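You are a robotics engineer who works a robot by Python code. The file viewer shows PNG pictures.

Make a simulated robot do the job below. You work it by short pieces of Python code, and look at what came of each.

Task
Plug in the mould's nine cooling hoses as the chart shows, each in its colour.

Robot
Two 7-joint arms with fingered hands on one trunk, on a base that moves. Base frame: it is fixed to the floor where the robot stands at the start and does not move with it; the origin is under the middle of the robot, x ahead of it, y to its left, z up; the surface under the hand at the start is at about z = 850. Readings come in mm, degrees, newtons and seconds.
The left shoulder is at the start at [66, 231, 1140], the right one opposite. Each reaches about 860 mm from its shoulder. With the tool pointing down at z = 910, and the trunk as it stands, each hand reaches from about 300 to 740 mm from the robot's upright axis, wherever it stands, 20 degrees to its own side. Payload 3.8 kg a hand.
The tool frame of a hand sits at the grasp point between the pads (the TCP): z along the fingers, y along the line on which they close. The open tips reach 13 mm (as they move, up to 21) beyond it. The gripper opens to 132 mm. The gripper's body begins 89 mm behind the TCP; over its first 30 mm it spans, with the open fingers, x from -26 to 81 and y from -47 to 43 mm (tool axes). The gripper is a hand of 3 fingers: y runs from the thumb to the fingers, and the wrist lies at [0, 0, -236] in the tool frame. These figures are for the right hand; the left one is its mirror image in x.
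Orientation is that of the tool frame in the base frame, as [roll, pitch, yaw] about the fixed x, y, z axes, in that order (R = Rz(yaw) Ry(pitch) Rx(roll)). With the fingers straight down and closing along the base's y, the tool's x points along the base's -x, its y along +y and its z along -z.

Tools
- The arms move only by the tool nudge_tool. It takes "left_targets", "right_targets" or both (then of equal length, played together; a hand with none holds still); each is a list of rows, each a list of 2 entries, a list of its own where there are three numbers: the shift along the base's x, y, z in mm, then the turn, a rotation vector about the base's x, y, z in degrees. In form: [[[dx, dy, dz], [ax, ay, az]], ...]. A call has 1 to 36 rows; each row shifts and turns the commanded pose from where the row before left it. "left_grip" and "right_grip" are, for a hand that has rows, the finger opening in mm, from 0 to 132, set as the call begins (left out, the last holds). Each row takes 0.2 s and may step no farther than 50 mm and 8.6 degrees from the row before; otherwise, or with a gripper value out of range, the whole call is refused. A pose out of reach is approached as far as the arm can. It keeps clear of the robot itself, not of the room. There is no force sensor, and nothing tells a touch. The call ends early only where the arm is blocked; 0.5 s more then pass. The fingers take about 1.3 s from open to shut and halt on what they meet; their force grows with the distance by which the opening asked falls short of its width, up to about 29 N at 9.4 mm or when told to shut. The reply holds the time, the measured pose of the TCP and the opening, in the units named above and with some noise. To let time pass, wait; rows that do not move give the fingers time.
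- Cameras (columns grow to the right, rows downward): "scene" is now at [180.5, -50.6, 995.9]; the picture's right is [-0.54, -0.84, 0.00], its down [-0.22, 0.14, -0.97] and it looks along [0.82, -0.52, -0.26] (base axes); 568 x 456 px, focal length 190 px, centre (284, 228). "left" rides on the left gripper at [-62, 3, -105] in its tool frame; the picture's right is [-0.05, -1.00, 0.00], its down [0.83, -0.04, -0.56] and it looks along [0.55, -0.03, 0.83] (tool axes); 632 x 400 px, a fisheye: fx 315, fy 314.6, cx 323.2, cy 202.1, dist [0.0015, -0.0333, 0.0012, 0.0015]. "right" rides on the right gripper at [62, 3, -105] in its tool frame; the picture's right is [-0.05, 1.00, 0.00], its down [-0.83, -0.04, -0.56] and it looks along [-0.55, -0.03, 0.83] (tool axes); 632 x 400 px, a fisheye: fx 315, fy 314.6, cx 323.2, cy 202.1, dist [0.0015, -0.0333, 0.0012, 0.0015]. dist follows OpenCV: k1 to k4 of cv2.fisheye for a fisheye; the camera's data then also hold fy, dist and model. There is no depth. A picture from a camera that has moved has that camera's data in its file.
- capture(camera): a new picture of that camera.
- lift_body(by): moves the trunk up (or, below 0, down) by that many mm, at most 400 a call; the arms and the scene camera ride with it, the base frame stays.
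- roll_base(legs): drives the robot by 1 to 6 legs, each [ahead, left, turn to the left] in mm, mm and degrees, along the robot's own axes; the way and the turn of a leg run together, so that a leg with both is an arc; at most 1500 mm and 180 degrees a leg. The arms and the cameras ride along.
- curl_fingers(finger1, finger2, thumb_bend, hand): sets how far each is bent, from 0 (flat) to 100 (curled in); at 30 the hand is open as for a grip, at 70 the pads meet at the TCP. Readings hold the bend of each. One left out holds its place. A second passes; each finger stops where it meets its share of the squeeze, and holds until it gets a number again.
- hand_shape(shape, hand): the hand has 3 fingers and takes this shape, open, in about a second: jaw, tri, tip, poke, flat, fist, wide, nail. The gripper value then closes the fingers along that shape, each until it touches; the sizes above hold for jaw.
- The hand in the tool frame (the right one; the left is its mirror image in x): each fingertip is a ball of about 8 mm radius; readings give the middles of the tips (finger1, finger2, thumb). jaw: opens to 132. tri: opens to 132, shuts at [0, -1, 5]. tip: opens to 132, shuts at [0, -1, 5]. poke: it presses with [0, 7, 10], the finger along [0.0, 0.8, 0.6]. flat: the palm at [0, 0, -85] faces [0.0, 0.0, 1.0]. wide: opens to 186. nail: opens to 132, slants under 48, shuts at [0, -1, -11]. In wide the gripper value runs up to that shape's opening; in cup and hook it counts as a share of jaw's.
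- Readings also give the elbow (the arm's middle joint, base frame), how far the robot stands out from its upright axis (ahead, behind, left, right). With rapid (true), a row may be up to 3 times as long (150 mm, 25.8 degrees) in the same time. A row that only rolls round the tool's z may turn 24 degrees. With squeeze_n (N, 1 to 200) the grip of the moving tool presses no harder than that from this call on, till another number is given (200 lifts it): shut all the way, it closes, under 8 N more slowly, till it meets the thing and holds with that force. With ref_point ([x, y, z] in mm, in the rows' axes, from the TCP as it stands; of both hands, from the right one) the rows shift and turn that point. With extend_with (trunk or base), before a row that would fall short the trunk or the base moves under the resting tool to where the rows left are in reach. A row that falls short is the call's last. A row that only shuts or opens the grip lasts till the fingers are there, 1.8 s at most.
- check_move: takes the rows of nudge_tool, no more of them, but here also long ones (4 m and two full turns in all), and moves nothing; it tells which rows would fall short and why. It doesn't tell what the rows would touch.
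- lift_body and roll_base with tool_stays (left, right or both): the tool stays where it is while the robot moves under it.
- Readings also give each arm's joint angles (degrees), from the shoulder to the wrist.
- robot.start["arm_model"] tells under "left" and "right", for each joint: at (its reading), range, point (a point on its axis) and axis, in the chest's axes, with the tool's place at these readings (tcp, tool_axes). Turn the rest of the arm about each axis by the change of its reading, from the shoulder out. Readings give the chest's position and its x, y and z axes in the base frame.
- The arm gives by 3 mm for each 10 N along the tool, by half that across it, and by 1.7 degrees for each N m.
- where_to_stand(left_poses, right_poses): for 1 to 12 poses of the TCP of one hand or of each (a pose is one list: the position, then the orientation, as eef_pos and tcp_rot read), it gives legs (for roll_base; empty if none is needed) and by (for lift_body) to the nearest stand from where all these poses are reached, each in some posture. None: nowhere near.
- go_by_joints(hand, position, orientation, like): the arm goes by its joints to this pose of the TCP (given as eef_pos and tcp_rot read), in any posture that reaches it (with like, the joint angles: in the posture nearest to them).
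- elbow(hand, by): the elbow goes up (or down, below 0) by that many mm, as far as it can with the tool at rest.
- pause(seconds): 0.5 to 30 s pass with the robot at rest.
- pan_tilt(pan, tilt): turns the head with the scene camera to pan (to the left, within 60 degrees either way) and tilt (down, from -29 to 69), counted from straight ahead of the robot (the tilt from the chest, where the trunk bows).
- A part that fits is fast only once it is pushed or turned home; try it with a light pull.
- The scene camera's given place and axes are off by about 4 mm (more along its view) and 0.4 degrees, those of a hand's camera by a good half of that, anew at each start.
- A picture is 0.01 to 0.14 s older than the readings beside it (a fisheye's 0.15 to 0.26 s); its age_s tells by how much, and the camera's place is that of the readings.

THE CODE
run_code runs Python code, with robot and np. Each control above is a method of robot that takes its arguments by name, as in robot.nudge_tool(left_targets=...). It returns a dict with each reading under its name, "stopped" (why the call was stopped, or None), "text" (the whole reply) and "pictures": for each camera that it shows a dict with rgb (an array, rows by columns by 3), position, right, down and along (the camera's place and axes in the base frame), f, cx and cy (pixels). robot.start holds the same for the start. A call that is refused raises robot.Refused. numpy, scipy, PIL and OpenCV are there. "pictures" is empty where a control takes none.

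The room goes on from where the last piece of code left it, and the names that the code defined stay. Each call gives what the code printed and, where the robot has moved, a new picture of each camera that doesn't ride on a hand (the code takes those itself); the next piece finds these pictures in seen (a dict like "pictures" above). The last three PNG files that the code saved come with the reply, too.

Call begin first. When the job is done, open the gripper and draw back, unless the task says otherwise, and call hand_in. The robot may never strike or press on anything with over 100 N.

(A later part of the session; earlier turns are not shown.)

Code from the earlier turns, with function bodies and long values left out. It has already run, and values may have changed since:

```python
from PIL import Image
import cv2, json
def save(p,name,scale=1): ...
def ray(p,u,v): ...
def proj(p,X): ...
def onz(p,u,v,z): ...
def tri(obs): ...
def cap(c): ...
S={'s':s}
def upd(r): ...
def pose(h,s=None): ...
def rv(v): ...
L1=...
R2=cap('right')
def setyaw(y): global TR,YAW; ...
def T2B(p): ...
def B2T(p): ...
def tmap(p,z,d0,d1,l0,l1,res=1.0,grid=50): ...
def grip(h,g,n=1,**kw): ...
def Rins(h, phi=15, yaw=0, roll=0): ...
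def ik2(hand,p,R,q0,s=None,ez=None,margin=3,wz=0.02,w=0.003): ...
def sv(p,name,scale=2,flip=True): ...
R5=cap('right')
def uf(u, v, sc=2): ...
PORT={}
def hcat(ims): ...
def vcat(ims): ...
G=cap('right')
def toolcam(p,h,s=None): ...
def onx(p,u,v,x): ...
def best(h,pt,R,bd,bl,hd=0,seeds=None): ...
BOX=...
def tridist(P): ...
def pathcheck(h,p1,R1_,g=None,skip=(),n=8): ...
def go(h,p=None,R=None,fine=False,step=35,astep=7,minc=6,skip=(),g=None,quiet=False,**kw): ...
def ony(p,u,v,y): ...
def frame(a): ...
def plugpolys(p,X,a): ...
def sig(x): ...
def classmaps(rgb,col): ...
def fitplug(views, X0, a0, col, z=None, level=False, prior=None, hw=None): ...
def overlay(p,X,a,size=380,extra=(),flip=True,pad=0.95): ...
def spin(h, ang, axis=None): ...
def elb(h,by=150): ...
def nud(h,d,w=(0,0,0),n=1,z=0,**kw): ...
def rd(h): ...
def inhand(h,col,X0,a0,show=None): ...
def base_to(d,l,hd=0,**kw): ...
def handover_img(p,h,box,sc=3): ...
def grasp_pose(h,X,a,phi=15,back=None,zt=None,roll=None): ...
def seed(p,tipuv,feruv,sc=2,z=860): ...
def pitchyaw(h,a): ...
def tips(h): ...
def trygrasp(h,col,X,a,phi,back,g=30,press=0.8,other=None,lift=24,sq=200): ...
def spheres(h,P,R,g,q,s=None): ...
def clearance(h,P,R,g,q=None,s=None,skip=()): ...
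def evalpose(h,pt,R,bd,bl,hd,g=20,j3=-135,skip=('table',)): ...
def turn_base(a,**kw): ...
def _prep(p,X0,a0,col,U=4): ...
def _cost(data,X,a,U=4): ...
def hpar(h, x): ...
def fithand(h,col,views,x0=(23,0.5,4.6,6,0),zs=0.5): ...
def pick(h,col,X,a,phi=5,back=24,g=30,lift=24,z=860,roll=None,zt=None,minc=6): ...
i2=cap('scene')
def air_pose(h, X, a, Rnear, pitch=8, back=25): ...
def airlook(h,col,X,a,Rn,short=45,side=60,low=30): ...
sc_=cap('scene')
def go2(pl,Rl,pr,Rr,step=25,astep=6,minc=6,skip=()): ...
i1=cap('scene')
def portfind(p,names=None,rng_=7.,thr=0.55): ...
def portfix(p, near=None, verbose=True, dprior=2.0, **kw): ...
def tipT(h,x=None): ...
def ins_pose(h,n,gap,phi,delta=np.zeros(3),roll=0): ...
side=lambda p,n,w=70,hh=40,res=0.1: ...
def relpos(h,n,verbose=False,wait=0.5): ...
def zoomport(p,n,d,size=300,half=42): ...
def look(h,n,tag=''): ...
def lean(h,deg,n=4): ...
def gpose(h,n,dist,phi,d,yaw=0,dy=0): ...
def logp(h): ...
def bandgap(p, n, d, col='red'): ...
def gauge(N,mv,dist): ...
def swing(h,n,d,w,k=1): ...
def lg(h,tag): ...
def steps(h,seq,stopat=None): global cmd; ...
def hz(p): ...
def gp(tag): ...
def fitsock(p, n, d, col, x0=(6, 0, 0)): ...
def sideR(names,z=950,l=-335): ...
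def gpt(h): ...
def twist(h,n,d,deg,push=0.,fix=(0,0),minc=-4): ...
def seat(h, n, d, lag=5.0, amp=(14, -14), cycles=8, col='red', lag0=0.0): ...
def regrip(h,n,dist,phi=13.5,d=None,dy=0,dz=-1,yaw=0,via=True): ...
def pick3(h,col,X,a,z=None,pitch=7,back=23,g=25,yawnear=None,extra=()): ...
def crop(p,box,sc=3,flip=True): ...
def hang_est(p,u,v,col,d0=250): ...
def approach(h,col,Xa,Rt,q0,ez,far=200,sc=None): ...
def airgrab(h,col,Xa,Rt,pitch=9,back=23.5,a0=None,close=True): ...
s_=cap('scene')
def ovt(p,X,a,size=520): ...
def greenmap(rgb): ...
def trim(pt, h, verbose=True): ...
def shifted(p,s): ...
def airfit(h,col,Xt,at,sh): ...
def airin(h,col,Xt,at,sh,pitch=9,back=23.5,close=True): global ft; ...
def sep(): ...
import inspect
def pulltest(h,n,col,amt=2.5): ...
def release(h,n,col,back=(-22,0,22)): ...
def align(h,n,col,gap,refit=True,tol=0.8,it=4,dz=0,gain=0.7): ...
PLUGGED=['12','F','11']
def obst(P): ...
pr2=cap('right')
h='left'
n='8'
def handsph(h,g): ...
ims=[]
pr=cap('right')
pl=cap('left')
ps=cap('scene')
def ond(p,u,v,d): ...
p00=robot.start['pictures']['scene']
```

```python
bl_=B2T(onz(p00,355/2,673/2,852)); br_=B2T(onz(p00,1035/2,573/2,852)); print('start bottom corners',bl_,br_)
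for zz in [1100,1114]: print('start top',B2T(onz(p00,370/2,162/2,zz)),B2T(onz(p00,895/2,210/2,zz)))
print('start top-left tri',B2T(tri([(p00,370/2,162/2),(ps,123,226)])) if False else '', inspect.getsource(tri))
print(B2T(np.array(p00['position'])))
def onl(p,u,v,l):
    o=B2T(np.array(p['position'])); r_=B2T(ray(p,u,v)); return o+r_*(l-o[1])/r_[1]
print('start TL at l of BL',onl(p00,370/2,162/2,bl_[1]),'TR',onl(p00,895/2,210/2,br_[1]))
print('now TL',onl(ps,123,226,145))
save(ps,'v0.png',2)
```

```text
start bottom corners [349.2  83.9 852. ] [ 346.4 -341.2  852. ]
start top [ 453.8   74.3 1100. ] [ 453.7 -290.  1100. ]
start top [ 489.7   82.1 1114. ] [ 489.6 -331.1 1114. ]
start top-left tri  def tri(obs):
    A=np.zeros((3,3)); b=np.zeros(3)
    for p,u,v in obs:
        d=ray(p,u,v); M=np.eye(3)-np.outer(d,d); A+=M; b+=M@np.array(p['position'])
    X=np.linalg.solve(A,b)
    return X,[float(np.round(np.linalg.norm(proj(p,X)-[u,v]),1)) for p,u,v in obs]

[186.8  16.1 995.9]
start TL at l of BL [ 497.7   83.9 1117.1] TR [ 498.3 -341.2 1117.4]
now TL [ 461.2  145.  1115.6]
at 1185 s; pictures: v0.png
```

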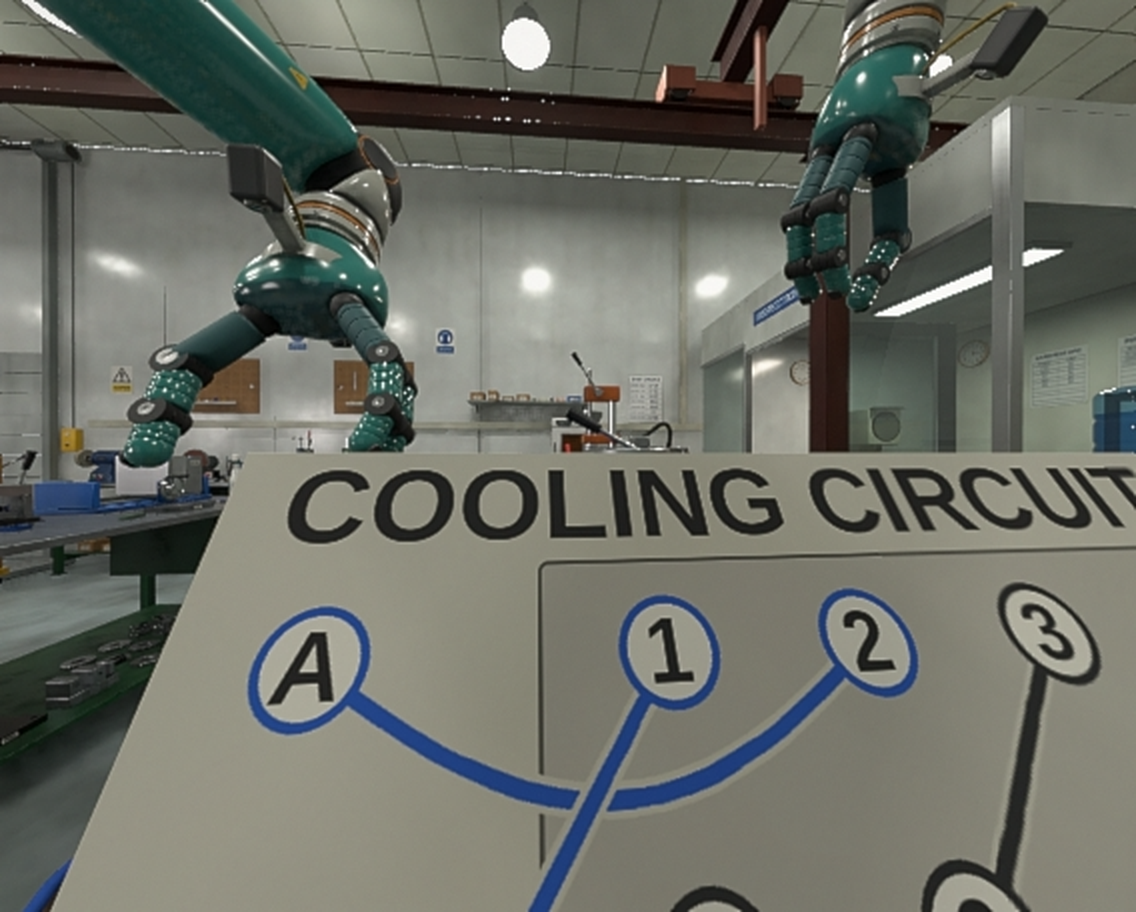

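```python
print('pr2 plate corner',B2T(onz(pr2,*uf(188,632,2),855)),'rib foot',B2T(onz(pr2,*uf(200,478,2),855)),'edge',B2T(onz(pr2,*uf(0,641,2),855)))
pics=[(k,v) for k,v in list(globals().items()) if isinstance(v,dict) and 'rgb' in v and 'position' in v]
for k,v in pics: print(k,v['rgb'].shape[:2],B2T(np.array(v['position'])).round(0), v.get('time_s',''))
```

```text
pr2 plate corner [ 510.9 -279.3  855. ] rib foot [ 496.7 -195.2  855. ] edge [ 410.  -280.1  855. ]
L (400, 632) [ 358.   74. 1422.] 
S0 (456, 568) [187.  16. 996.] 
L0 (400, 632) [ 358.   74. 1422.] 
p (400, 632) [ 571. -138. 1084.] 
R1 (400, 632) [ 333. -225. 1405.] 
pl (400, 632) [ 548.  198. 1242.] 
L1 (400, 632) [ 557.   79. 1386.] 
pr (400, 632) [ 637. -444. 1047.] 
R2 (400, 632) [ 578. -426. 1380.] 
R3 (400, 632) [ 402. -643. 1202.] 
R4 (400, 632) [ 364. -595. 1289.] 
R5 (400, 632) [ 541. -217. 1305.] 
G (400, 632) [ 534.  -98. 1247.] 
Gt (400, 632) [  57.   23. -104.] 
v (400, 632) [ -61.  -19. -104.] 
A1 (400, 632) [ 578.  -32. 1088.] 
A2 (400, 632) [ 664. -670.  985.] 
A3 (400, 632) [580. -35. 957.] 
A4 (400, 632) [580. -34. 952.] 
B1 (400, 632) [ 665. -670.  952.] 
B1t (400, 632) [  55.   26. -105.] 
B2 (400, 632) [ 665. -670.  972.] 
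B2t (400, 632) [  57.   26. -105.] 
p1 (400, 632) [ 657. -689. 1049.] 
pt1 (400, 632) [  56.   24. -105.] 
i1 (456, 568) [ 331. -297. 1111.] 
i2 (456, 568) [ 325.   86. 1081.] 
i3 (456, 568) [ 324. -430. 1115.] 
p2 (400, 632) [ 618. -654. 1053.] 
C1 (400, 632) [ 557. -418. 1093.] 
C2 (400, 632) [ 558. -418. 1093.] 
C2t (400, 632) [   8. -243. -228.] 
vt (400, 632) [ -60.  -19. -105.] 
sc_ (456, 568) [ 315.  116. 1113.] 
sc1 (456, 568) [ 322. -446. 1075.] 
s_ (456, 568) [ 324. -430. 1110.] 
st_ (456, 568) [ 187. -121.   16.] 
st2 (456, 568) [ 187. -121.   16.] 
pA (400, 632) [ 558. -146. 1097.] 
pB (400, 632) [ 565. -244. 1086.] 
pr2 (400, 632) [ 613. -405.  992.] 
pr3 (400, 632) [ 620. -434. 1004.] 
ps (456, 568) [ 334.   53. 1114.] 
p00 (456, 568) [187.  16. 996.]
at 1185 s; pictures: none, as the robot has not moved
```

```python
ims=[tmap(v_,855,290,720,-400,220,1.2) for v_ in [L1,R2,R5,G]]
vcat([hcat(ims[:2]),hcat(ims[2:])]).save('v0.png')
vcat([hcat([Image.fromarray(v_['rgb']) for v_ in [i1,i2]]),hcat([Image.fromarray(v_['rgb']) for v_ in [sc_,s_]])]).save('v1.png')
tmap(pl,855,290,720,-400,220,1.2).save('v2.png')
```

```text
at 1185 s; pictures: v0.png, v1.png, v2.png
```

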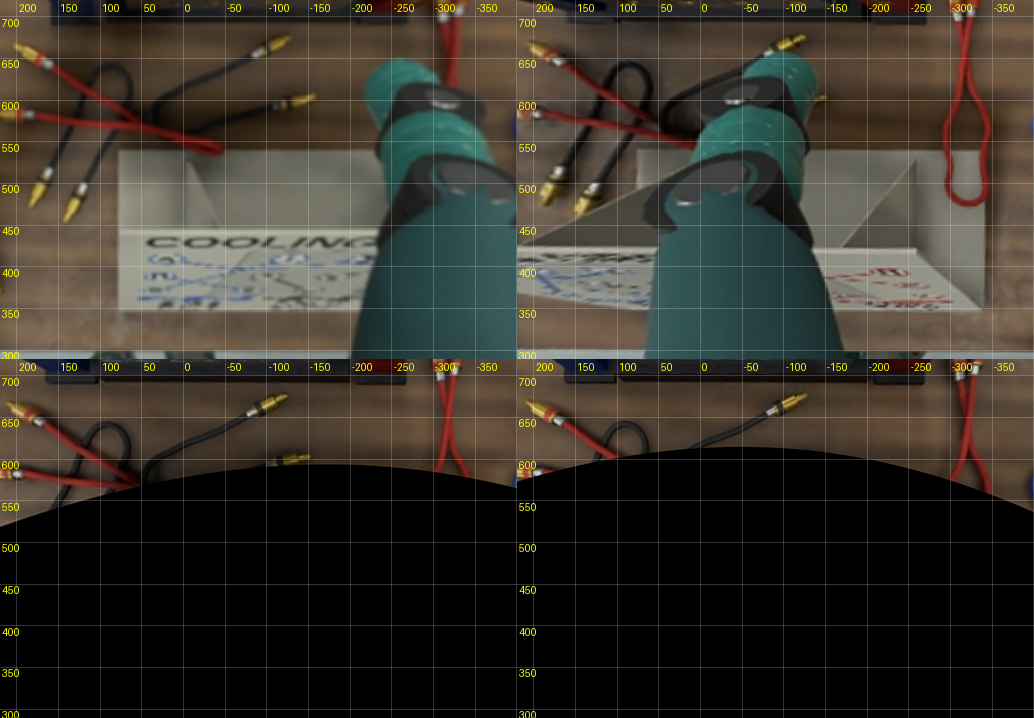

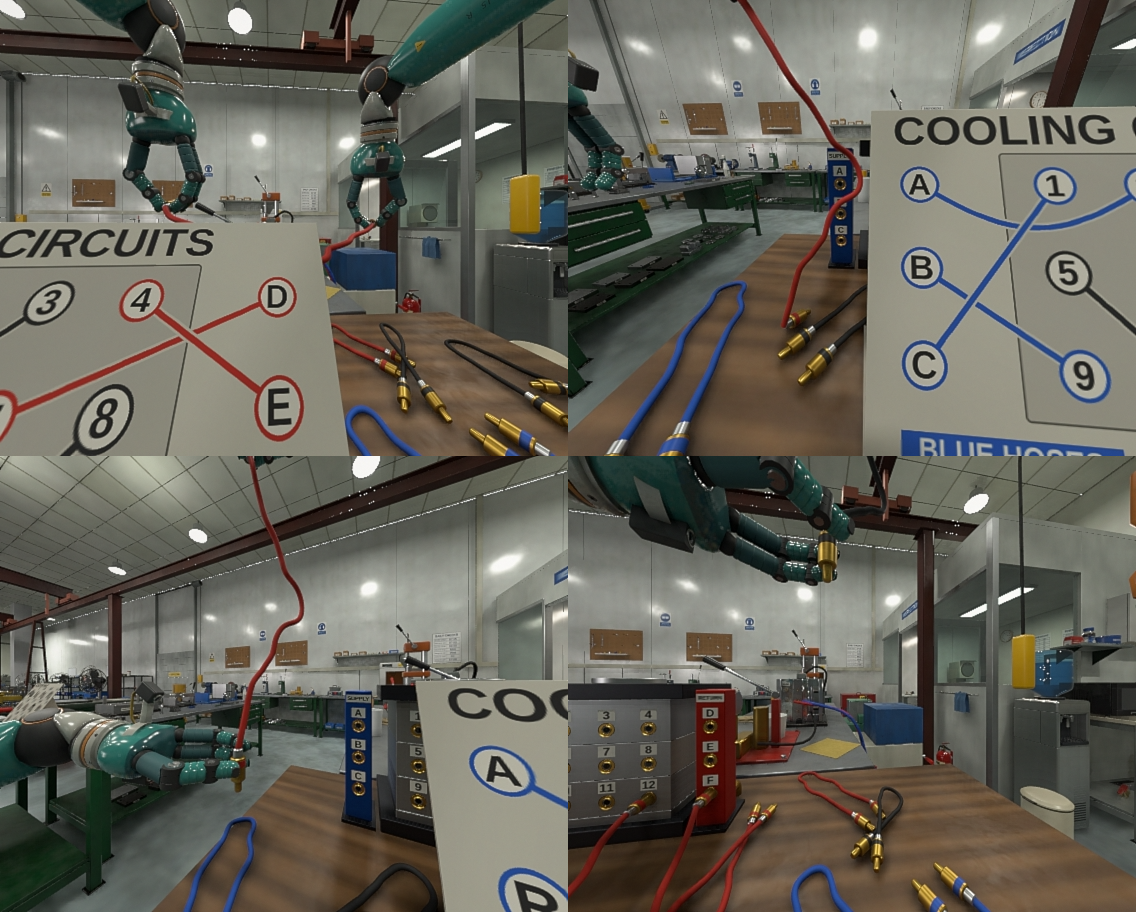

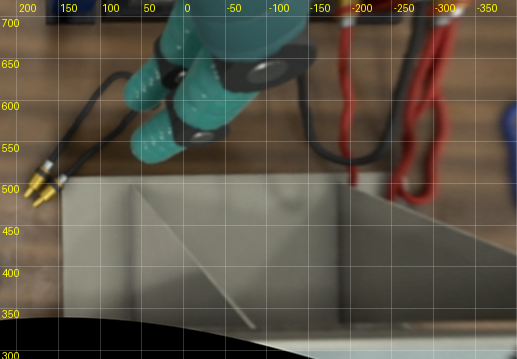

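```python
CH=np.array([-31.,63.,0])
def chartdist(P):
    P=np.atleast_2d(P)-CH; a=np.array([347,852.]); b=np.array([499,1117.]); q=P[:,[0,2]]
    t=np.clip((q-a)@(b-a)/((b-a)@(b-a)),0,1); dd=np.linalg.norm(q-(a+t[:,None]*(b-a)),axis=1)
    dl=np.maximum(np.maximum(-341-P[:,1],P[:,1]-84),0)
    return np.hypot(dd,dl)
def obst(P):
    out={}
    for k,(lo,hi) in BOX.items(): out[k]=np.linalg.norm(np.maximum(np.maximum(np.array(lo)-P,P-np.array(hi)),0),axis=1)
    out['chart']=chartdist(P)-3
    Q=P-CH; td=tridist(Q); out['rib']=np.hypot(td,np.maximum(np.minimum(np.abs(Q[:,1]+2),np.abs(Q[:,1]+255))-6,0))
    out['foot']=np.linalg.norm(np.maximum(np.maximum(np.array([347,-341,852])-Q,Q-np.array([541,84,856])),0),axis=1)
    for n_ in PLUGGED:
        r_=np.linalg.norm(P[:,1:]-PORT[n_][1:],axis=1)
        out['plug'+n_]=np.minimum(np.hypot(np.maximum(674-P[:,0],0),r_-8),np.hypot(np.maximum(664-P[:,0],0),r_-5))
    return out
up_=np.array([152,0,265.]); up_/=np.linalg.norm(up_); nb=np.array([up_[2],0,-up_[0]])
def Redge(ang):
    z_=-np.array([0,1,0])*np.cos(np.radians(ang))-up_*np.sin(np.radians(ang)); y_=nb; x_=np.cross(y_,z_)
    return TR@np.stack([x_,y_,z_],1)
Pe=np.array([402,147-20,1000.])
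q0=np.array(S['s']['left_joint angles'])
for ang in [0,20,35,50]:
    R=Redge(ang)
    for off in [[0,90,0],[0,0,0],[0,-63,0]]:
        q,e,an=ik2('left',T2B(Pe+off),R,q0,ez=1250,wz=0.005); print(ang,off,np.round(q),round(e,1),round(an,1),[c for c in clearance('left',T2B(Pe+off),R,40,q) if c[1]!='chart'][0])
```

```text
0 [0, 90, 0] [  94.   85. -139.  123.   33.   60.  137.] 0.0 0.0 (102.3, 'table', 'mj')
0 [0, 0, 0] [  98.   69. -140.  129.   55.   53.  119.] 0.0 0.0 (47.0, 'rib', 'tip')
0 [0, -63, 0] [ 101.   55. -140.  130.   73.   55.  107.] 0.0 0.0 (-8.0, 'rib', 'tip')
20 [0, 90, 0] [ 100.   91. -128.  124.    7.   50.  169.] 0.0 0.0 (112.5, 'table', 'dj')
20 [0, 0, 0] [  96.   80. -118.  130.   16.   33.  167.] 0.0 0.0 (43.2, 'rib', 'tip')
20 [0, -63, 0] [  97.   68. -116.  131.   32.   24.  155.] 0.0 0.0 (-8.0, 'rib', 'tip')
35 [0, 90, 0] [ 118.   81. -144.  122.    6.   50.  169.] 10.6 4.5 (115.1, 'table', 'tip')
35 [0, 0, 0] [ 123.   67. -141.  128.   21.   36.  169.] 0.0 0.0 (41.0, 'rib', 'tip')
35 [0, -63, 0] [ 119.   59. -131.  128.   28.   28.  169.] 0.0 0.0 (-8.0, 'rib', 'tip')
50 [0, 90, 0] [ 120.   72. -144.  117.    3.   52.  169.] 26.2 13.0 (116.1, 'table', 'tip')
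50 [0, 0, 0] [ 129.   56. -144.  126.   22.   36.  169.] 18.2 6.5 (39.6, 'rib', 'tip')
50 [0, -63, 0] [ 136.   42. -144.  124.   36.   37.  169.] 3.8 1.4 (-10.5, 'rib', 'dj')
at 1185 s; pictures: none, as the robot has not moved
```

```python
R=Redge(0); q,e,an=ik2('left',T2B([440,270,1130]),R,q0,ez=1300,wz=0.005); print(q,e)
go('left',[560,260,1200],Rins('left',-10,0),g=50,quiet=True)
go('left',[440,270,1130],R)
go('left',Pe+[0,90,0],R,fine=True)
upd(robot.pause(seconds=0.6)); pl2=cap('left'); sv(pl2,'v0.png')
```

```text
[ 121.8  102.6 -144.   119.5   21.9   67.2  169. ] 3.298461186601635
left T [ 441.2  269.8 1130.1] err [ 1.2 -0.2  0.1] ang 0.3 q [ 119  105 -139  120   20   66  173] open 50.7 clr (106.9, 'chart', 'tip') path 101.4
left T [403.5 217.8 999.6] err [ 1.5  0.8 -0.4] ang 0.2 q [  84   89 -126  123   28   57  143] open 50.7 clr (62.5, 'chart', 'tip') path 62.5
at 1197 s; pictures: scene, v0.png
```

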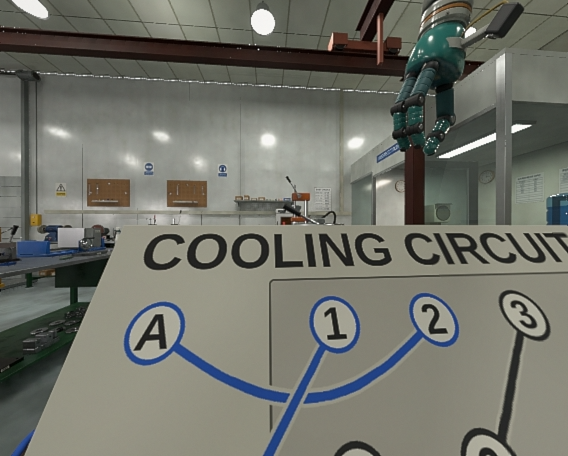

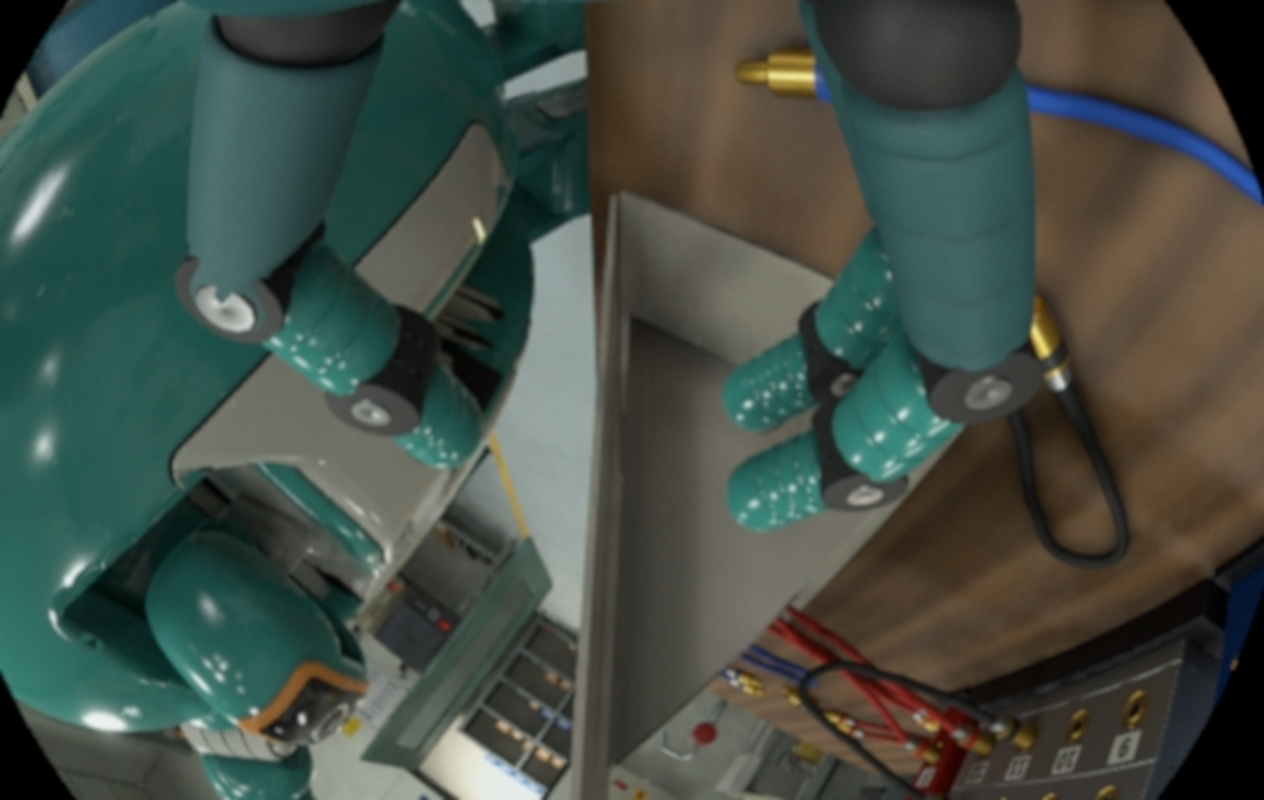

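```python
go('left',Pe,R,step=15,minc=-5,fine=True)
sv(cap('left'),'v1.png',1)
grip('left',0,n=6,squeeze_n=200); rd('left')
p0=B2T(pose('left')[0]); log=[]
for i in range(7):
    nud('left',[0,-9,0],n=2,z=1); log.append(B2T(pose('left')[0])-p0)
    if abs(log[-1][1]+9*(i+1))>6: print('lagging'); break
print(np.array(log)); rd('left'); sv(cap('left'),'v0.png',1)
```

```text
left T [401.3 127.5 999.3] err [-0.7  0.5 -0.7] ang 0.4 q [  80   78 -117  130   41   42  132] open 50.7 clr (21.7, 'chart', 'tip') path 21.1
left [401.3 127.2 999.6] [-90.2, 59.8, 159.4] open 3.5 [[-11.7, 4.6, 4.0], [12.5, 3.9, 4.0], [-0.3, -10.1, 2.6]]
[[  1.   -7.1  -1.1]
 [  1.5 -16.5  -0.2]
 [  1.7 -24.7   1.9]
 [  2.8 -34.3   0.2]
 [  1.2 -44.    0.7]
 [  1.3 -53.2   1.6]
 [  0.9 -62.4   0.8]]
left [ 402.2   64.9 1000.4] [-90.1, 59.9, 159.6] open 3.8 [[-11.7, 4.6, 4.0], [12.5, 3.9, 4.0], [0.4, -9.7, 1.7]]
at 1211 s; pictures: scene, v1.png, v0.png
```

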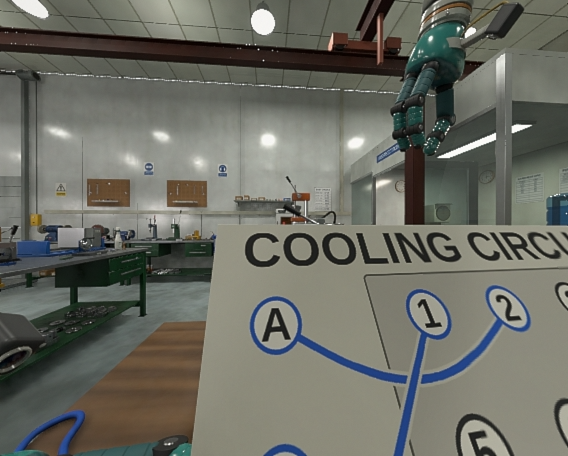

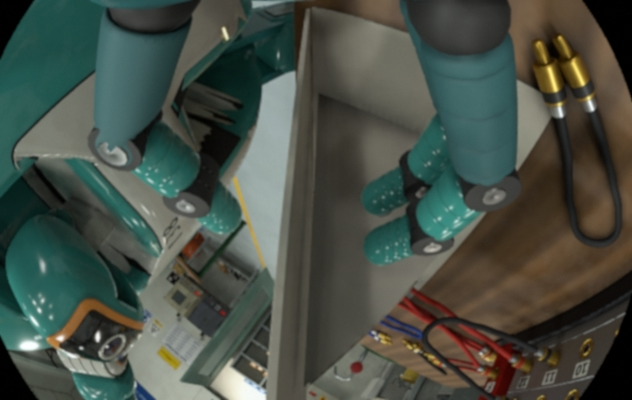

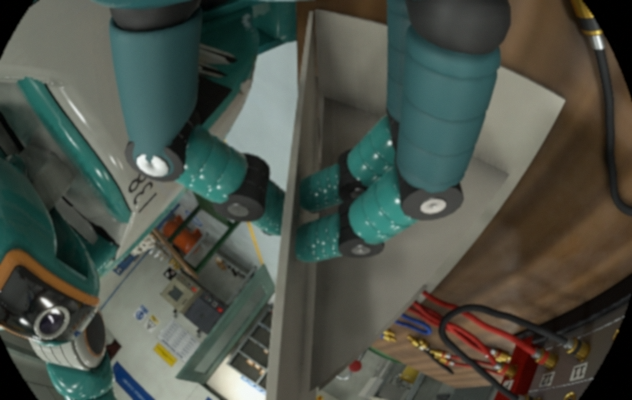

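```python
grip('left',45,n=4); go('left',[403,190,1000],minc=-50,step=20,quiet=True)
CH[:]=[-31,0,0]
go('left',[440,250,1130],R,quiet=True); go('left',[560,230,1200],Rins('left',-10,0),g=100,quiet=True)
go('left',[575,150,1130],Rins('left',-28,0))
upd(robot.pause(seconds=0.7)); pl=cap('left'); sv(pl,'v0.png'); tmap(pl,855,290,890,-400,350,0.9).save('v1.png')
```

```text
left T [ 575.7  150.9 1127.1] err [ 0.7  0.9 -2.9] ang 0.3 q [ 123   38 -106   62  -34  105  133] open 98.8 clr (84.8, 'chart', 'tip') path 84.5
at 1223 s; pictures: scene, v0.png, v1.png
```

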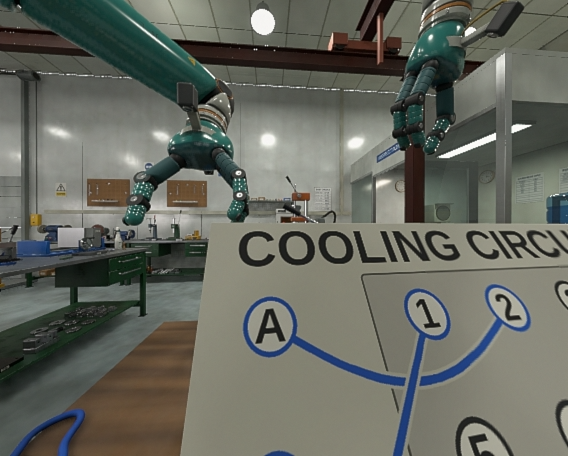

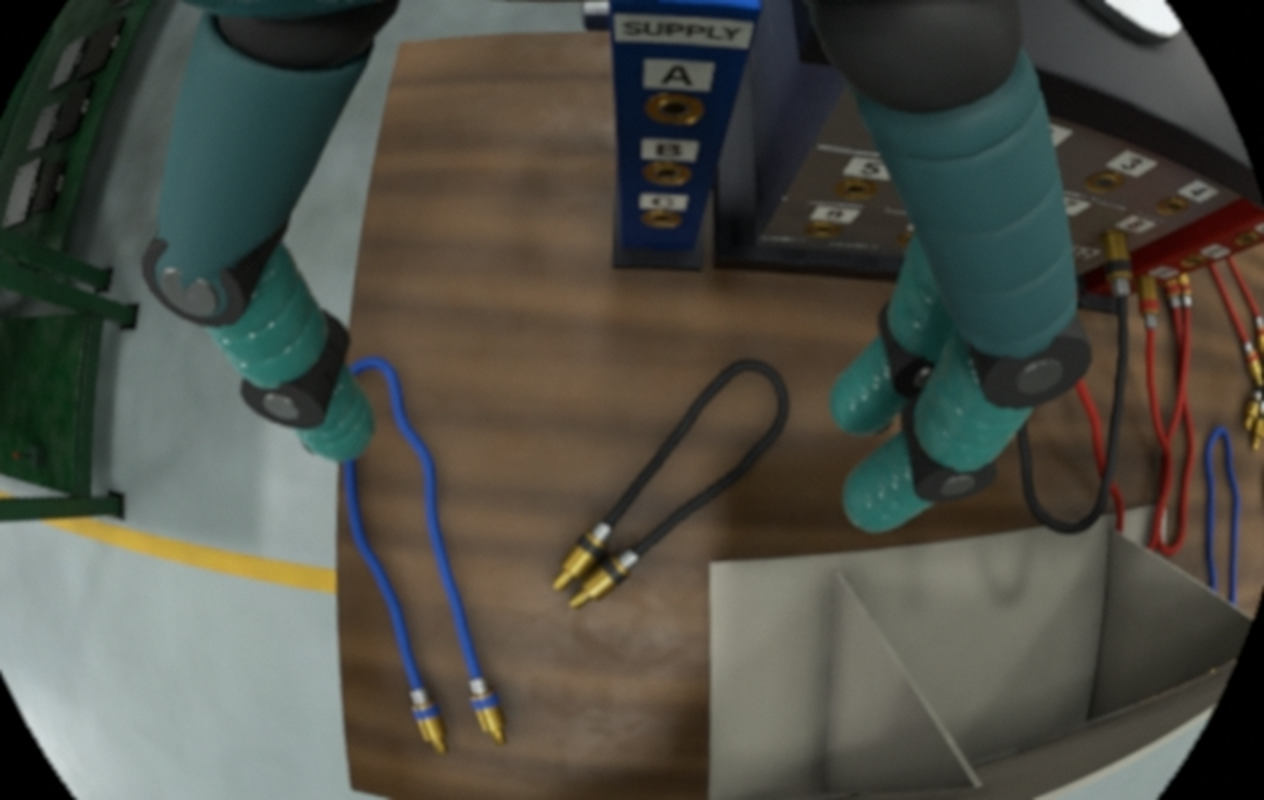

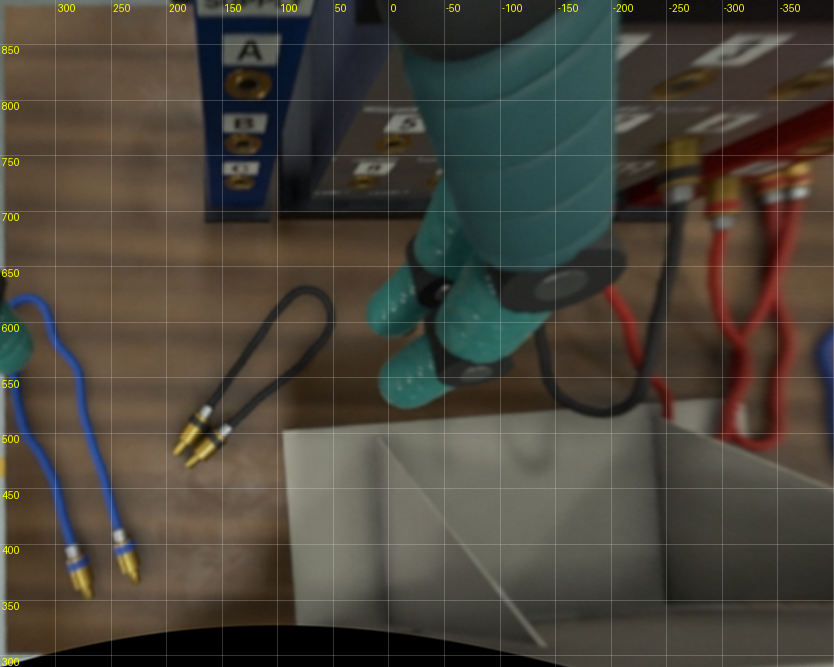

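```python
CHP=dict(c=np.array([422.,-123,0]),a=3.9)
def tochart(P): return (np.atleast_2d(P)-CHP['c'])@rv([0,0,CHP['a']])+np.array([443.5,-128.5,0])
def chartdist(P):
    P=tochart(P); a=np.array([347,852.]); b=np.array([499,1117.]); q=P[:,[0,2]]
    t=np.clip((q-a)@(b-a)/((b-a)@(b-a)),0,1); dd=np.linalg.norm(q-(a+t[:,None]*(b-a)),axis=1)
    dl=np.maximum(np.maximum(-341-P[:,1],P[:,1]-84),0)
    return np.hypot(dd,dl)
def obst(P):
    out={}
    for k,(lo,hi) in BOX.items(): out[k]=np.linalg.norm(np.maximum(np.maximum(np.array(lo)-P,P-np.array(hi)),0),axis=1)
    out['chart']=chartdist(P)-3
    Q=tochart(P); td=tridist(Q); out['rib']=np.hypot(td,np.maximum(np.minimum(np.abs(Q[:,1]+2),np.abs(Q[:,1]+255))-6,0))
    out['foot']=np.linalg.norm(np.maximum(np.maximum(np.array([347,-341,852])-Q,Q-np.array([541,84,856])),0),axis=1)
    for n_ in PLUGGED:
        r_=np.linalg.norm(P[:,1:]-PORT[n_][1:],axis=1)
        out['plug'+n_]=np.minimum(np.hypot(np.maximum(674-P[:,0],0),r_-8),np.hypot(np.maximum(664-P[:,0],0),r_-5))
    return out
print(tochart(np.array([[503,95,852],[532,-328,852.]])))
def chartov(p,name=None,sc=1.5,flip=False):
    inv=lambda Q:(np.array(Q,float)-np.array([443.5,-128.5,0]))@rv([0,0,CHP['a']]).T+CHP['c']
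    im=cv2.resize(p['rgb'],None,fx=sc,fy=sc,interpolation=cv2.INTER_CUBIC)
    for poly in [[[347,84,852],[499,84,1117],[499,-341,1117],[347,-341,852]],[[347,84,855],[540,84,855],[540,-341,855],[347,-341,855]]]:
        Q=inv(poly)
        for i in range(4):
            for t in np.linspace(0,1,40):
                X_=T2B(Q[i]+(Q[(i+1)%4]-Q[i])*t)
                if (X_-p['position'])@np.array(p['along'])<20: continue
                uv=(proj(p,X_)+0.5)*sc
                if np.abs(uv).max()<5000: cv2.circle(im,(int(uv[0]),int(uv[1])),1,(255,0,255),-1)
    return Image.fromarray(im[::-1,::-1] if flip else im)
chartov(cap('scene')).save('v0.png')
K1=fitplug([pl],*seed(pl,(557,588),(603,530)),'black',level=True,z=860); K2=fitplug([pl],*seed(pl,(572,605),(630,558)),'black',level=True,z=860)
for k in (K1,K2): print(B2T(k[0]),B2T(k[1])*100,k[2])
hcat([overlay(pl,*K1[:2]),overlay(pl,*K2[:2])]).save('v1.png')
Pg,Rg,yaw,rl=grasp_pose('right',*K2[:2],phi=4,back=23); print(Pg,yaw)
for hd in [0,10,20]: print(hd,evalpose('right',Pg,Rg,137,59,hd))
```

```text
[[ 539.1   83.5  852. ]
 [ 539.3 -340.5  852. ]]
[494. 183. 860.] [-81.9  57.3   0. ] -4.39301553617017
[482.5 171.9 860. ] [-66.   75.1   0. ] -3.685054928578398
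[497.5 154.5 864.8] 131.33476436339888
0 (3, [128, 4, -129, 84, -31, 41, 21])
10 (10, [128, 13, -133, 94, -33, 35, 28])
20 (17, [127, 23, -135, 104, -43, 31, 39])
at 1223 s; pictures: v0.png, v1.png
```

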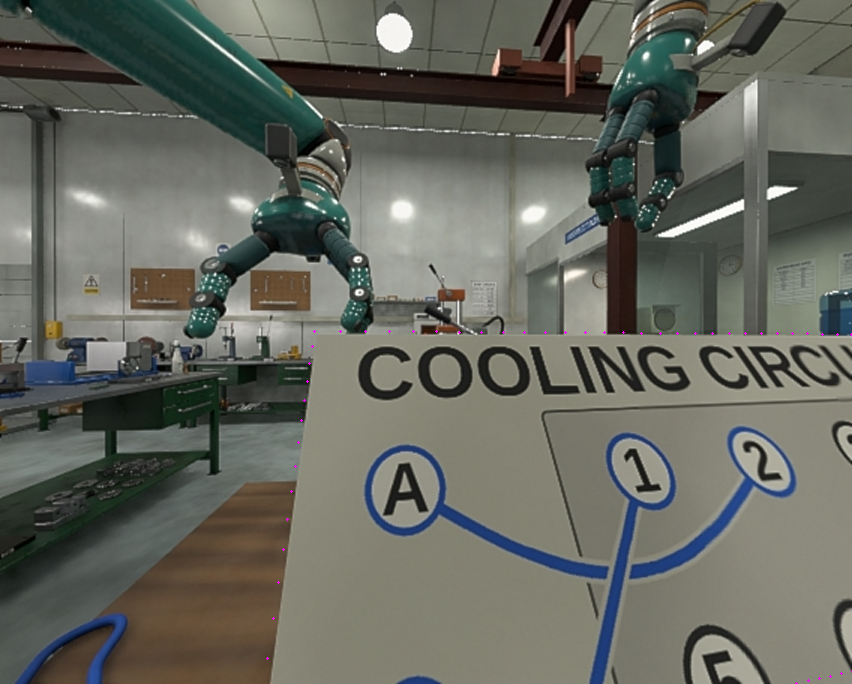

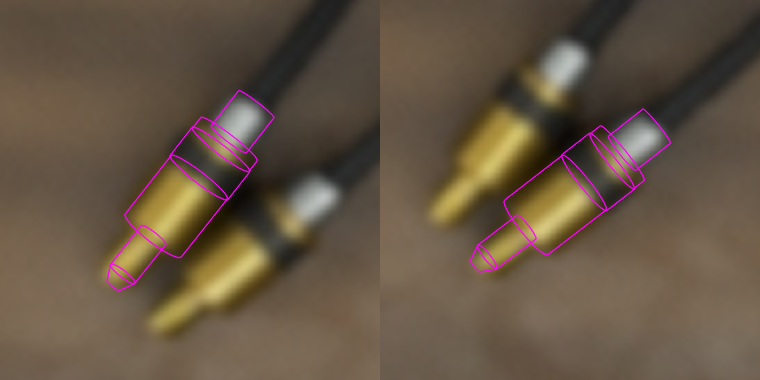

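```python
def thumb_push(h,pt,yaw,vec,g=50,phi=0,z=860.3,up=35):
    R=Rins(h,phi,yaw); grip(h,g,n=4); ft=np.array(S['s'][h+'_fingertips']); off=B2T(R@ft[2]); low=(B2T(ft@R.T))[:,2].min()
    P=np.array([pt[0]-off[0],pt[1]-off[1],z-low])
    go(h,P+[0,0,up],R,fine=True,skip=('table',),quiet=True); im=[cap(h)]
    go(h,P+[0,0,1],R,step=10,fine=True,skip=('table',),minc=2); im.append(cap(h))
    nud(h,[vec[0],vec[1],0],n=max(2,int(np.hypot(*vec)/4)),z=1); nud(h,[-0.15*vec[0],-0.15*vec[1],0]); nud(h,[0,0,up],n=4,z=2); im.append(cap(h))
    hcat([crop(q_,(166,110,466,330),1) for q_ in im]).save('v0.png'); return im[-1]
h='left'
go(h,[560,200,1150],Rins(h,0,0),g=50,quiet=True); spin(h,-222); elb(h)
go(h,[545,175,1000],Rins(h,0,-222))
p=thumb_push(h,(525,144.5),-222,(-16,-16.5)); sv(p,'v1.png')
```

```text
left q [114  60 -75  98 -66  98 -67]
left elbow [ 324.9  355.8 1481.7] q [ 153   47 -139   97  -30   67  -95] None
left T [ 543.5  172.6 1009.8] err [-1.5 -2.4  9.8] ang 0.8 q [ 136   48 -127  110  -53   52  -72] open 49.5 clr (64.5, 'chart', 'palm') path 64.3
left T [546.  170.5 866.7] err [-1.9  0.3 -0.9] ang 0.2 q [ 117   39 -128  105  -70   41  -62] open 49.2 clr (34.5, 'table', 'md') path 35.6
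at 1249 s; pictures: scene, v0.png, v1.png
```

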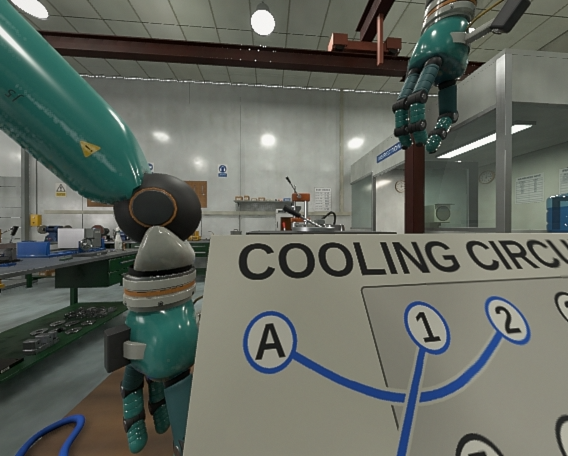

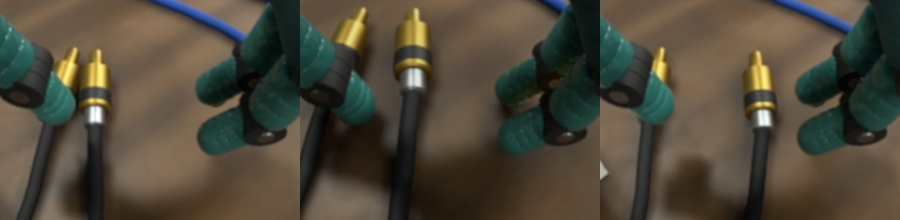

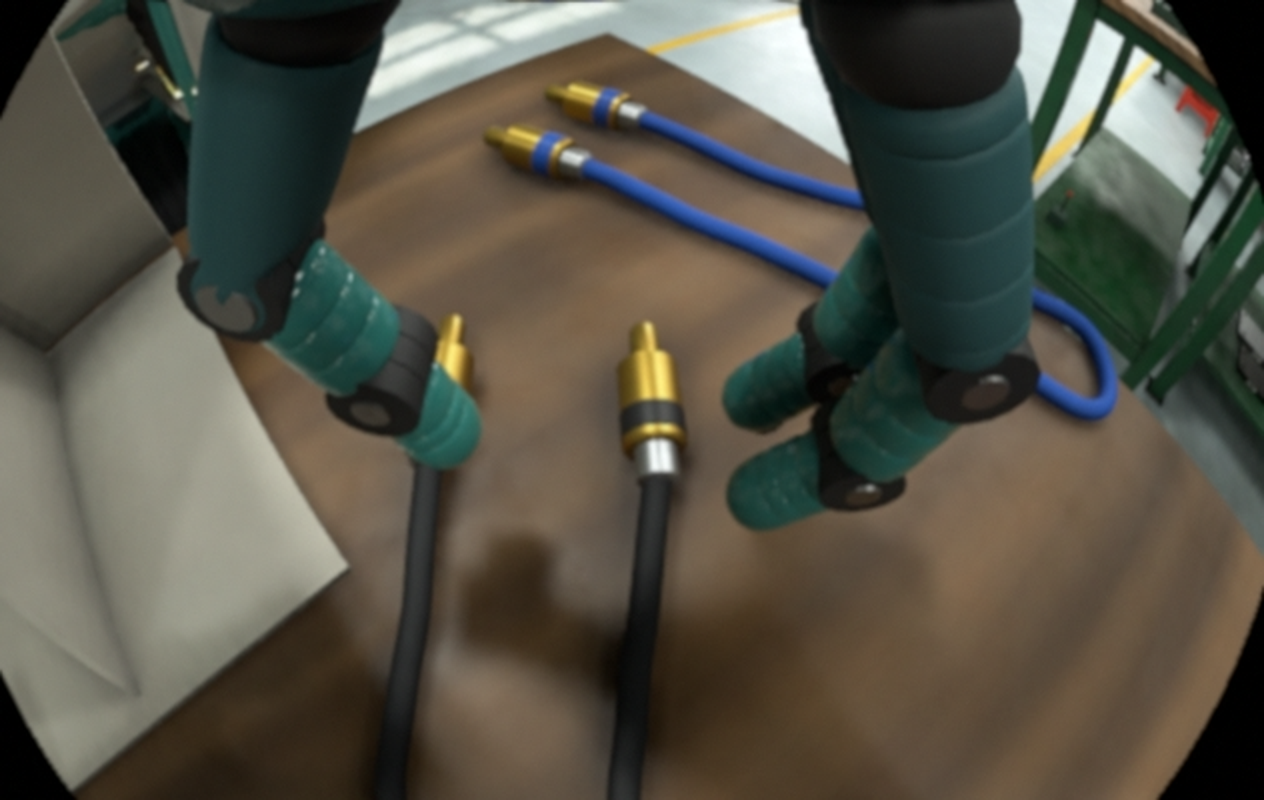

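```python
X,a=seed(p,(643,323),(657,457)); X,a,f=fitplug([p],X,a,'black',level=True,z=860); print(B2T(X),B2T(a)*100,f)
X,a=pick('left','black',X,a,phi=6,back=22,g=28)
```

```text
[503.9 193.1 860. ] [-81.4  58.1   0. ] -10.715830215072113
plug [504. 193. 860.] [-81.2  58.3   0. ] -12.9
aim [521.9 180.3 865. ] 144.3 -4.75
left T [521.6 180.  869.1] err [-0.3 -0.3  0.1] ang 0.3 q [ 119   35 -129  107  -69   46  -51] open 27.0 clr (33.6, 'table', 'md') path 33.4
tips z [861.8 863.7 860.2]
left [521.7 180.4 864.8] [175.3, -5.9, 124.1] open 13.8 [[-11.7, 9.6, 4.2], [11.8, 13.0, 4.7], [0.9, -14.6, 3.4]]
left [521.8 180.7 887.5] [175.3, -5.9, 124.1] open 13.8 [[-11.7, 9.6, 4.2], [11.8, 13.0, 4.7], [0.9, -14.6, 3.4]]
left in hand: back 21.6 y -3.3 z 5.2 pitch 6.0 yaw -0.5 f -12.8
at 1263 s; pictures: scene, v0.png
```

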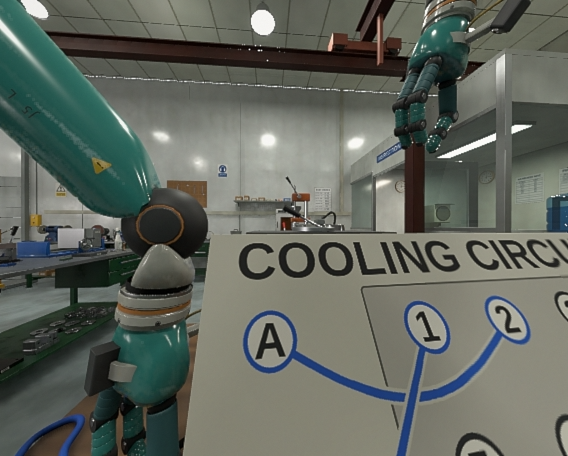

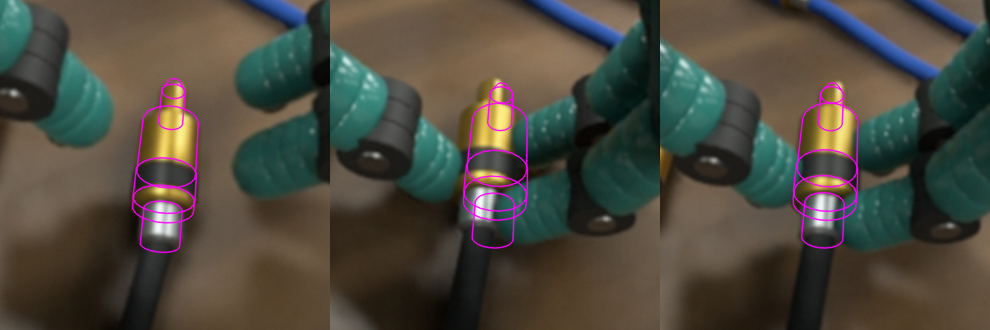

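```python
go(h,[540,215,1050],step=25,quiet=True); go(h,[540,215,1250],step=25,quiet=True)
spin(h,100)
go(h,[560,215,1470],Rins(h,20,-115),step=25)
upd(robot.pause(seconds=1)); rd(h); sv(cap(h),'v0.png',1)
```

```text
left q [ 152   58 -123   86  -32   92   14]
Traceback (most recent call last):
  File "code178", line 3, in <module>
    go(h,[560,215,1470],Rins(h,20,-115),step=25)
    ~~^^^^^^^^^^^^^^^^^^^^^^^^^^^^^^^^^^^^^^^^^^
  File "code26", line 54, in go
    if 'would fall short' in t: raise RuntimeError(t)
                                ^^^^^^^^^^^^^^^^^^^^^
RuntimeError: left hand would fall short: row 7, 8, 9 (row 7: joint 3, 6 at its end (1 is at the shoulder); short by 21.0 mm and 1.0 degrees; no clear posture reaches the last pose from here; it does with the base 300.0 mm ahead and 0.0 to the left; it does with the tool turned by [-20.0, -20.0, 10.0] degrees about the base axes; with extend_with the robot looks for a place from which the rows are in reach)
left fingertips at the last pose, as now bent (base frame): [[603.0, 18.0, 1461.0], [585.0, 4.0, 1469.0], [613.0, -8.0, 1466.0]]
at 1271 s; pictures: scene
```

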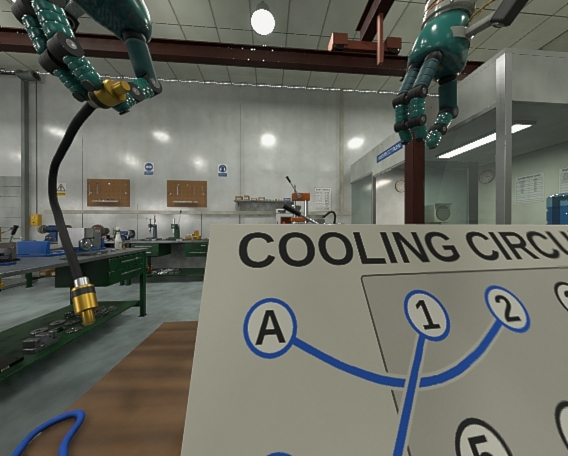

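```python
go(h,[570,200,1330],Rins(h,45,-80),step=25)
go(h,[580,170,1470],Rins(h,62,-65),step=25)
go('right',[560,-230,1300],Rins('right',0,20),quiet=True)
upd(robot.pause(seconds=1)); ps=cap('scene'); save(ps,'v0.png',1.5); rd(h)
```

```text
left T [ 572.6  201.1 1327.4] err [ 2.6  1.1 -2.6] ang 0.8 q [ 148   77 -117   88  -16   71   39] open 13.7 clr (235.0, 'chart', 'tip') path 181.2
left T [ 580.9  169.8 1471.8] err [ 0.9 -0.2  1.8] ang 0.2 q [ 152   77 -106   82  -20   61   60] open 13.7 clr (306.0, 'other wrist', 'tip') path 247.7
left [ 579.2  170.3 1472.2] [-179.6, -62.0, -85.9] open 13.7 [[-11.7, 9.6, 4.2], [11.8, 13.0, 4.7], [0.9, -14.6, 3.4]]
at 1281 s; pictures: scene, v0.png
```

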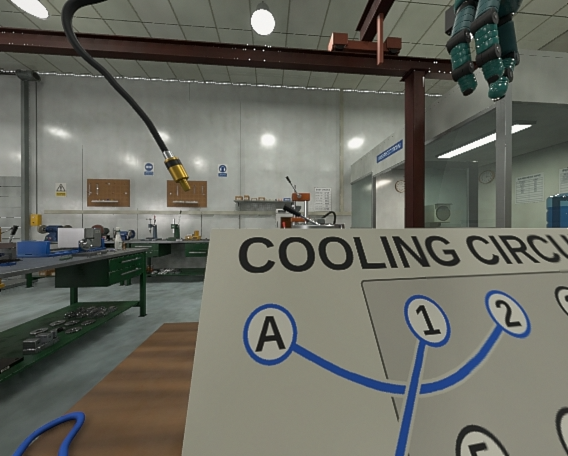

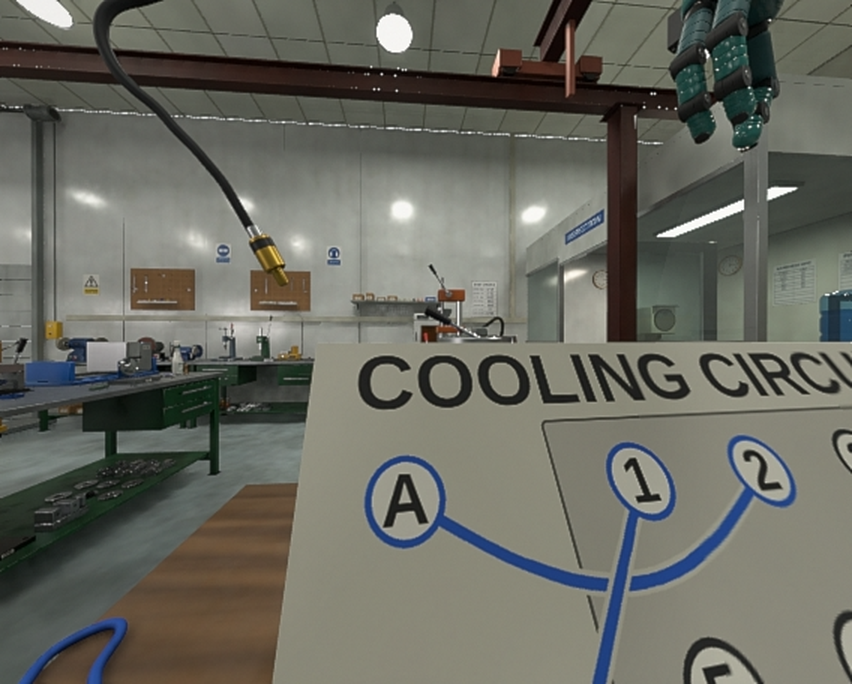

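```python
base_to(134,-540)
go('right',[600,-600,1230],Rins('right',-25,0),g=110)
upd(robot.pause(seconds=0.8)); pr=cap('right'); sv(pr,'v0.png'); tmap(pr,858,290,890,-850,-180,0.75).save('v1.png'); rd('left')
```

```text
base [ 135.  -550.9    1.2] None
Traceback (most recent call last):
  File "code180", line 2, in <module>
    go('right',[600,-600,1230],Rins('right',-25,0),g=110)
    ~~^^^^^^^^^^^^^^^^^^^^^^^^^^^^^^^^^^^^^^^^^^^^^^^^^^^
  File "code26", line 54, in go
    if 'would fall short' in t: raise RuntimeError(t)
                                ^^^^^^^^^^^^^^^^^^^^^
RuntimeError: right hand would fall short: row 8 (row 8: joint 3, 6 at its end (1 is at the shoulder); short by 17.0 mm and 2.0 degrees; no clear posture reaches the last pose from here; it does with the base 100.0 mm ahead and 0.0 to the left; it does with the tool turned by [5.0, -13.0, -4.0] degrees about the base axes; with extend_with the robot looks for a place from which the rows are in reach)
right fingertips at the last pose, as now bent (base frame): [[347.0, -745.0, 1231.0], [367.0, -754.0, 1221.0], [341.0, -793.0, 1227.0]]
at 1290 s; pictures: scene
```

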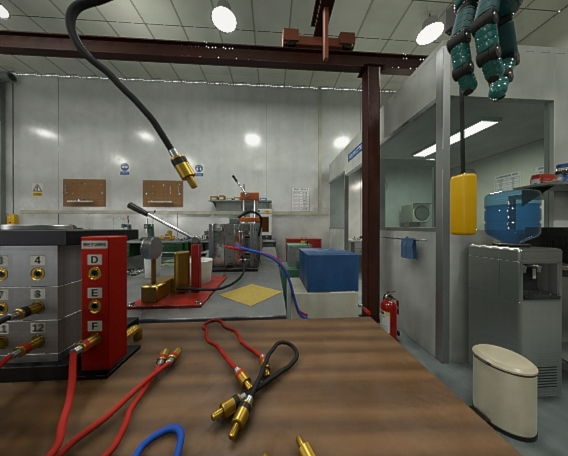

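```python
go('right',[530,-640,1180],Rins('right',-20,0),g=110)
upd(robot.pause(seconds=0.8)); pr=cap('right'); sv(pr,'v0.png'); tmap(pr,858,290,890,-850,-180,0.75).save('v1.png'); rd('left')
```

```text
right T [ 530.2 -635.2 1181.9] err [0.2 4.8 1.9] ang 0.2 q [ 138   45 -116   80  -28   95  137] open 107.6 clr (149.6, 'other tip', 'wrist') path 153.4
left [ 579.6 -434.7 1471.9] [-179.7, -62.0, -85.2] open 13.7 [[-11.7, 9.6, 4.2], [11.8, 13.0, 4.7], [0.9, -14.6, 3.4]]
at 1296 s; pictures: scene, v0.png, v1.png
```

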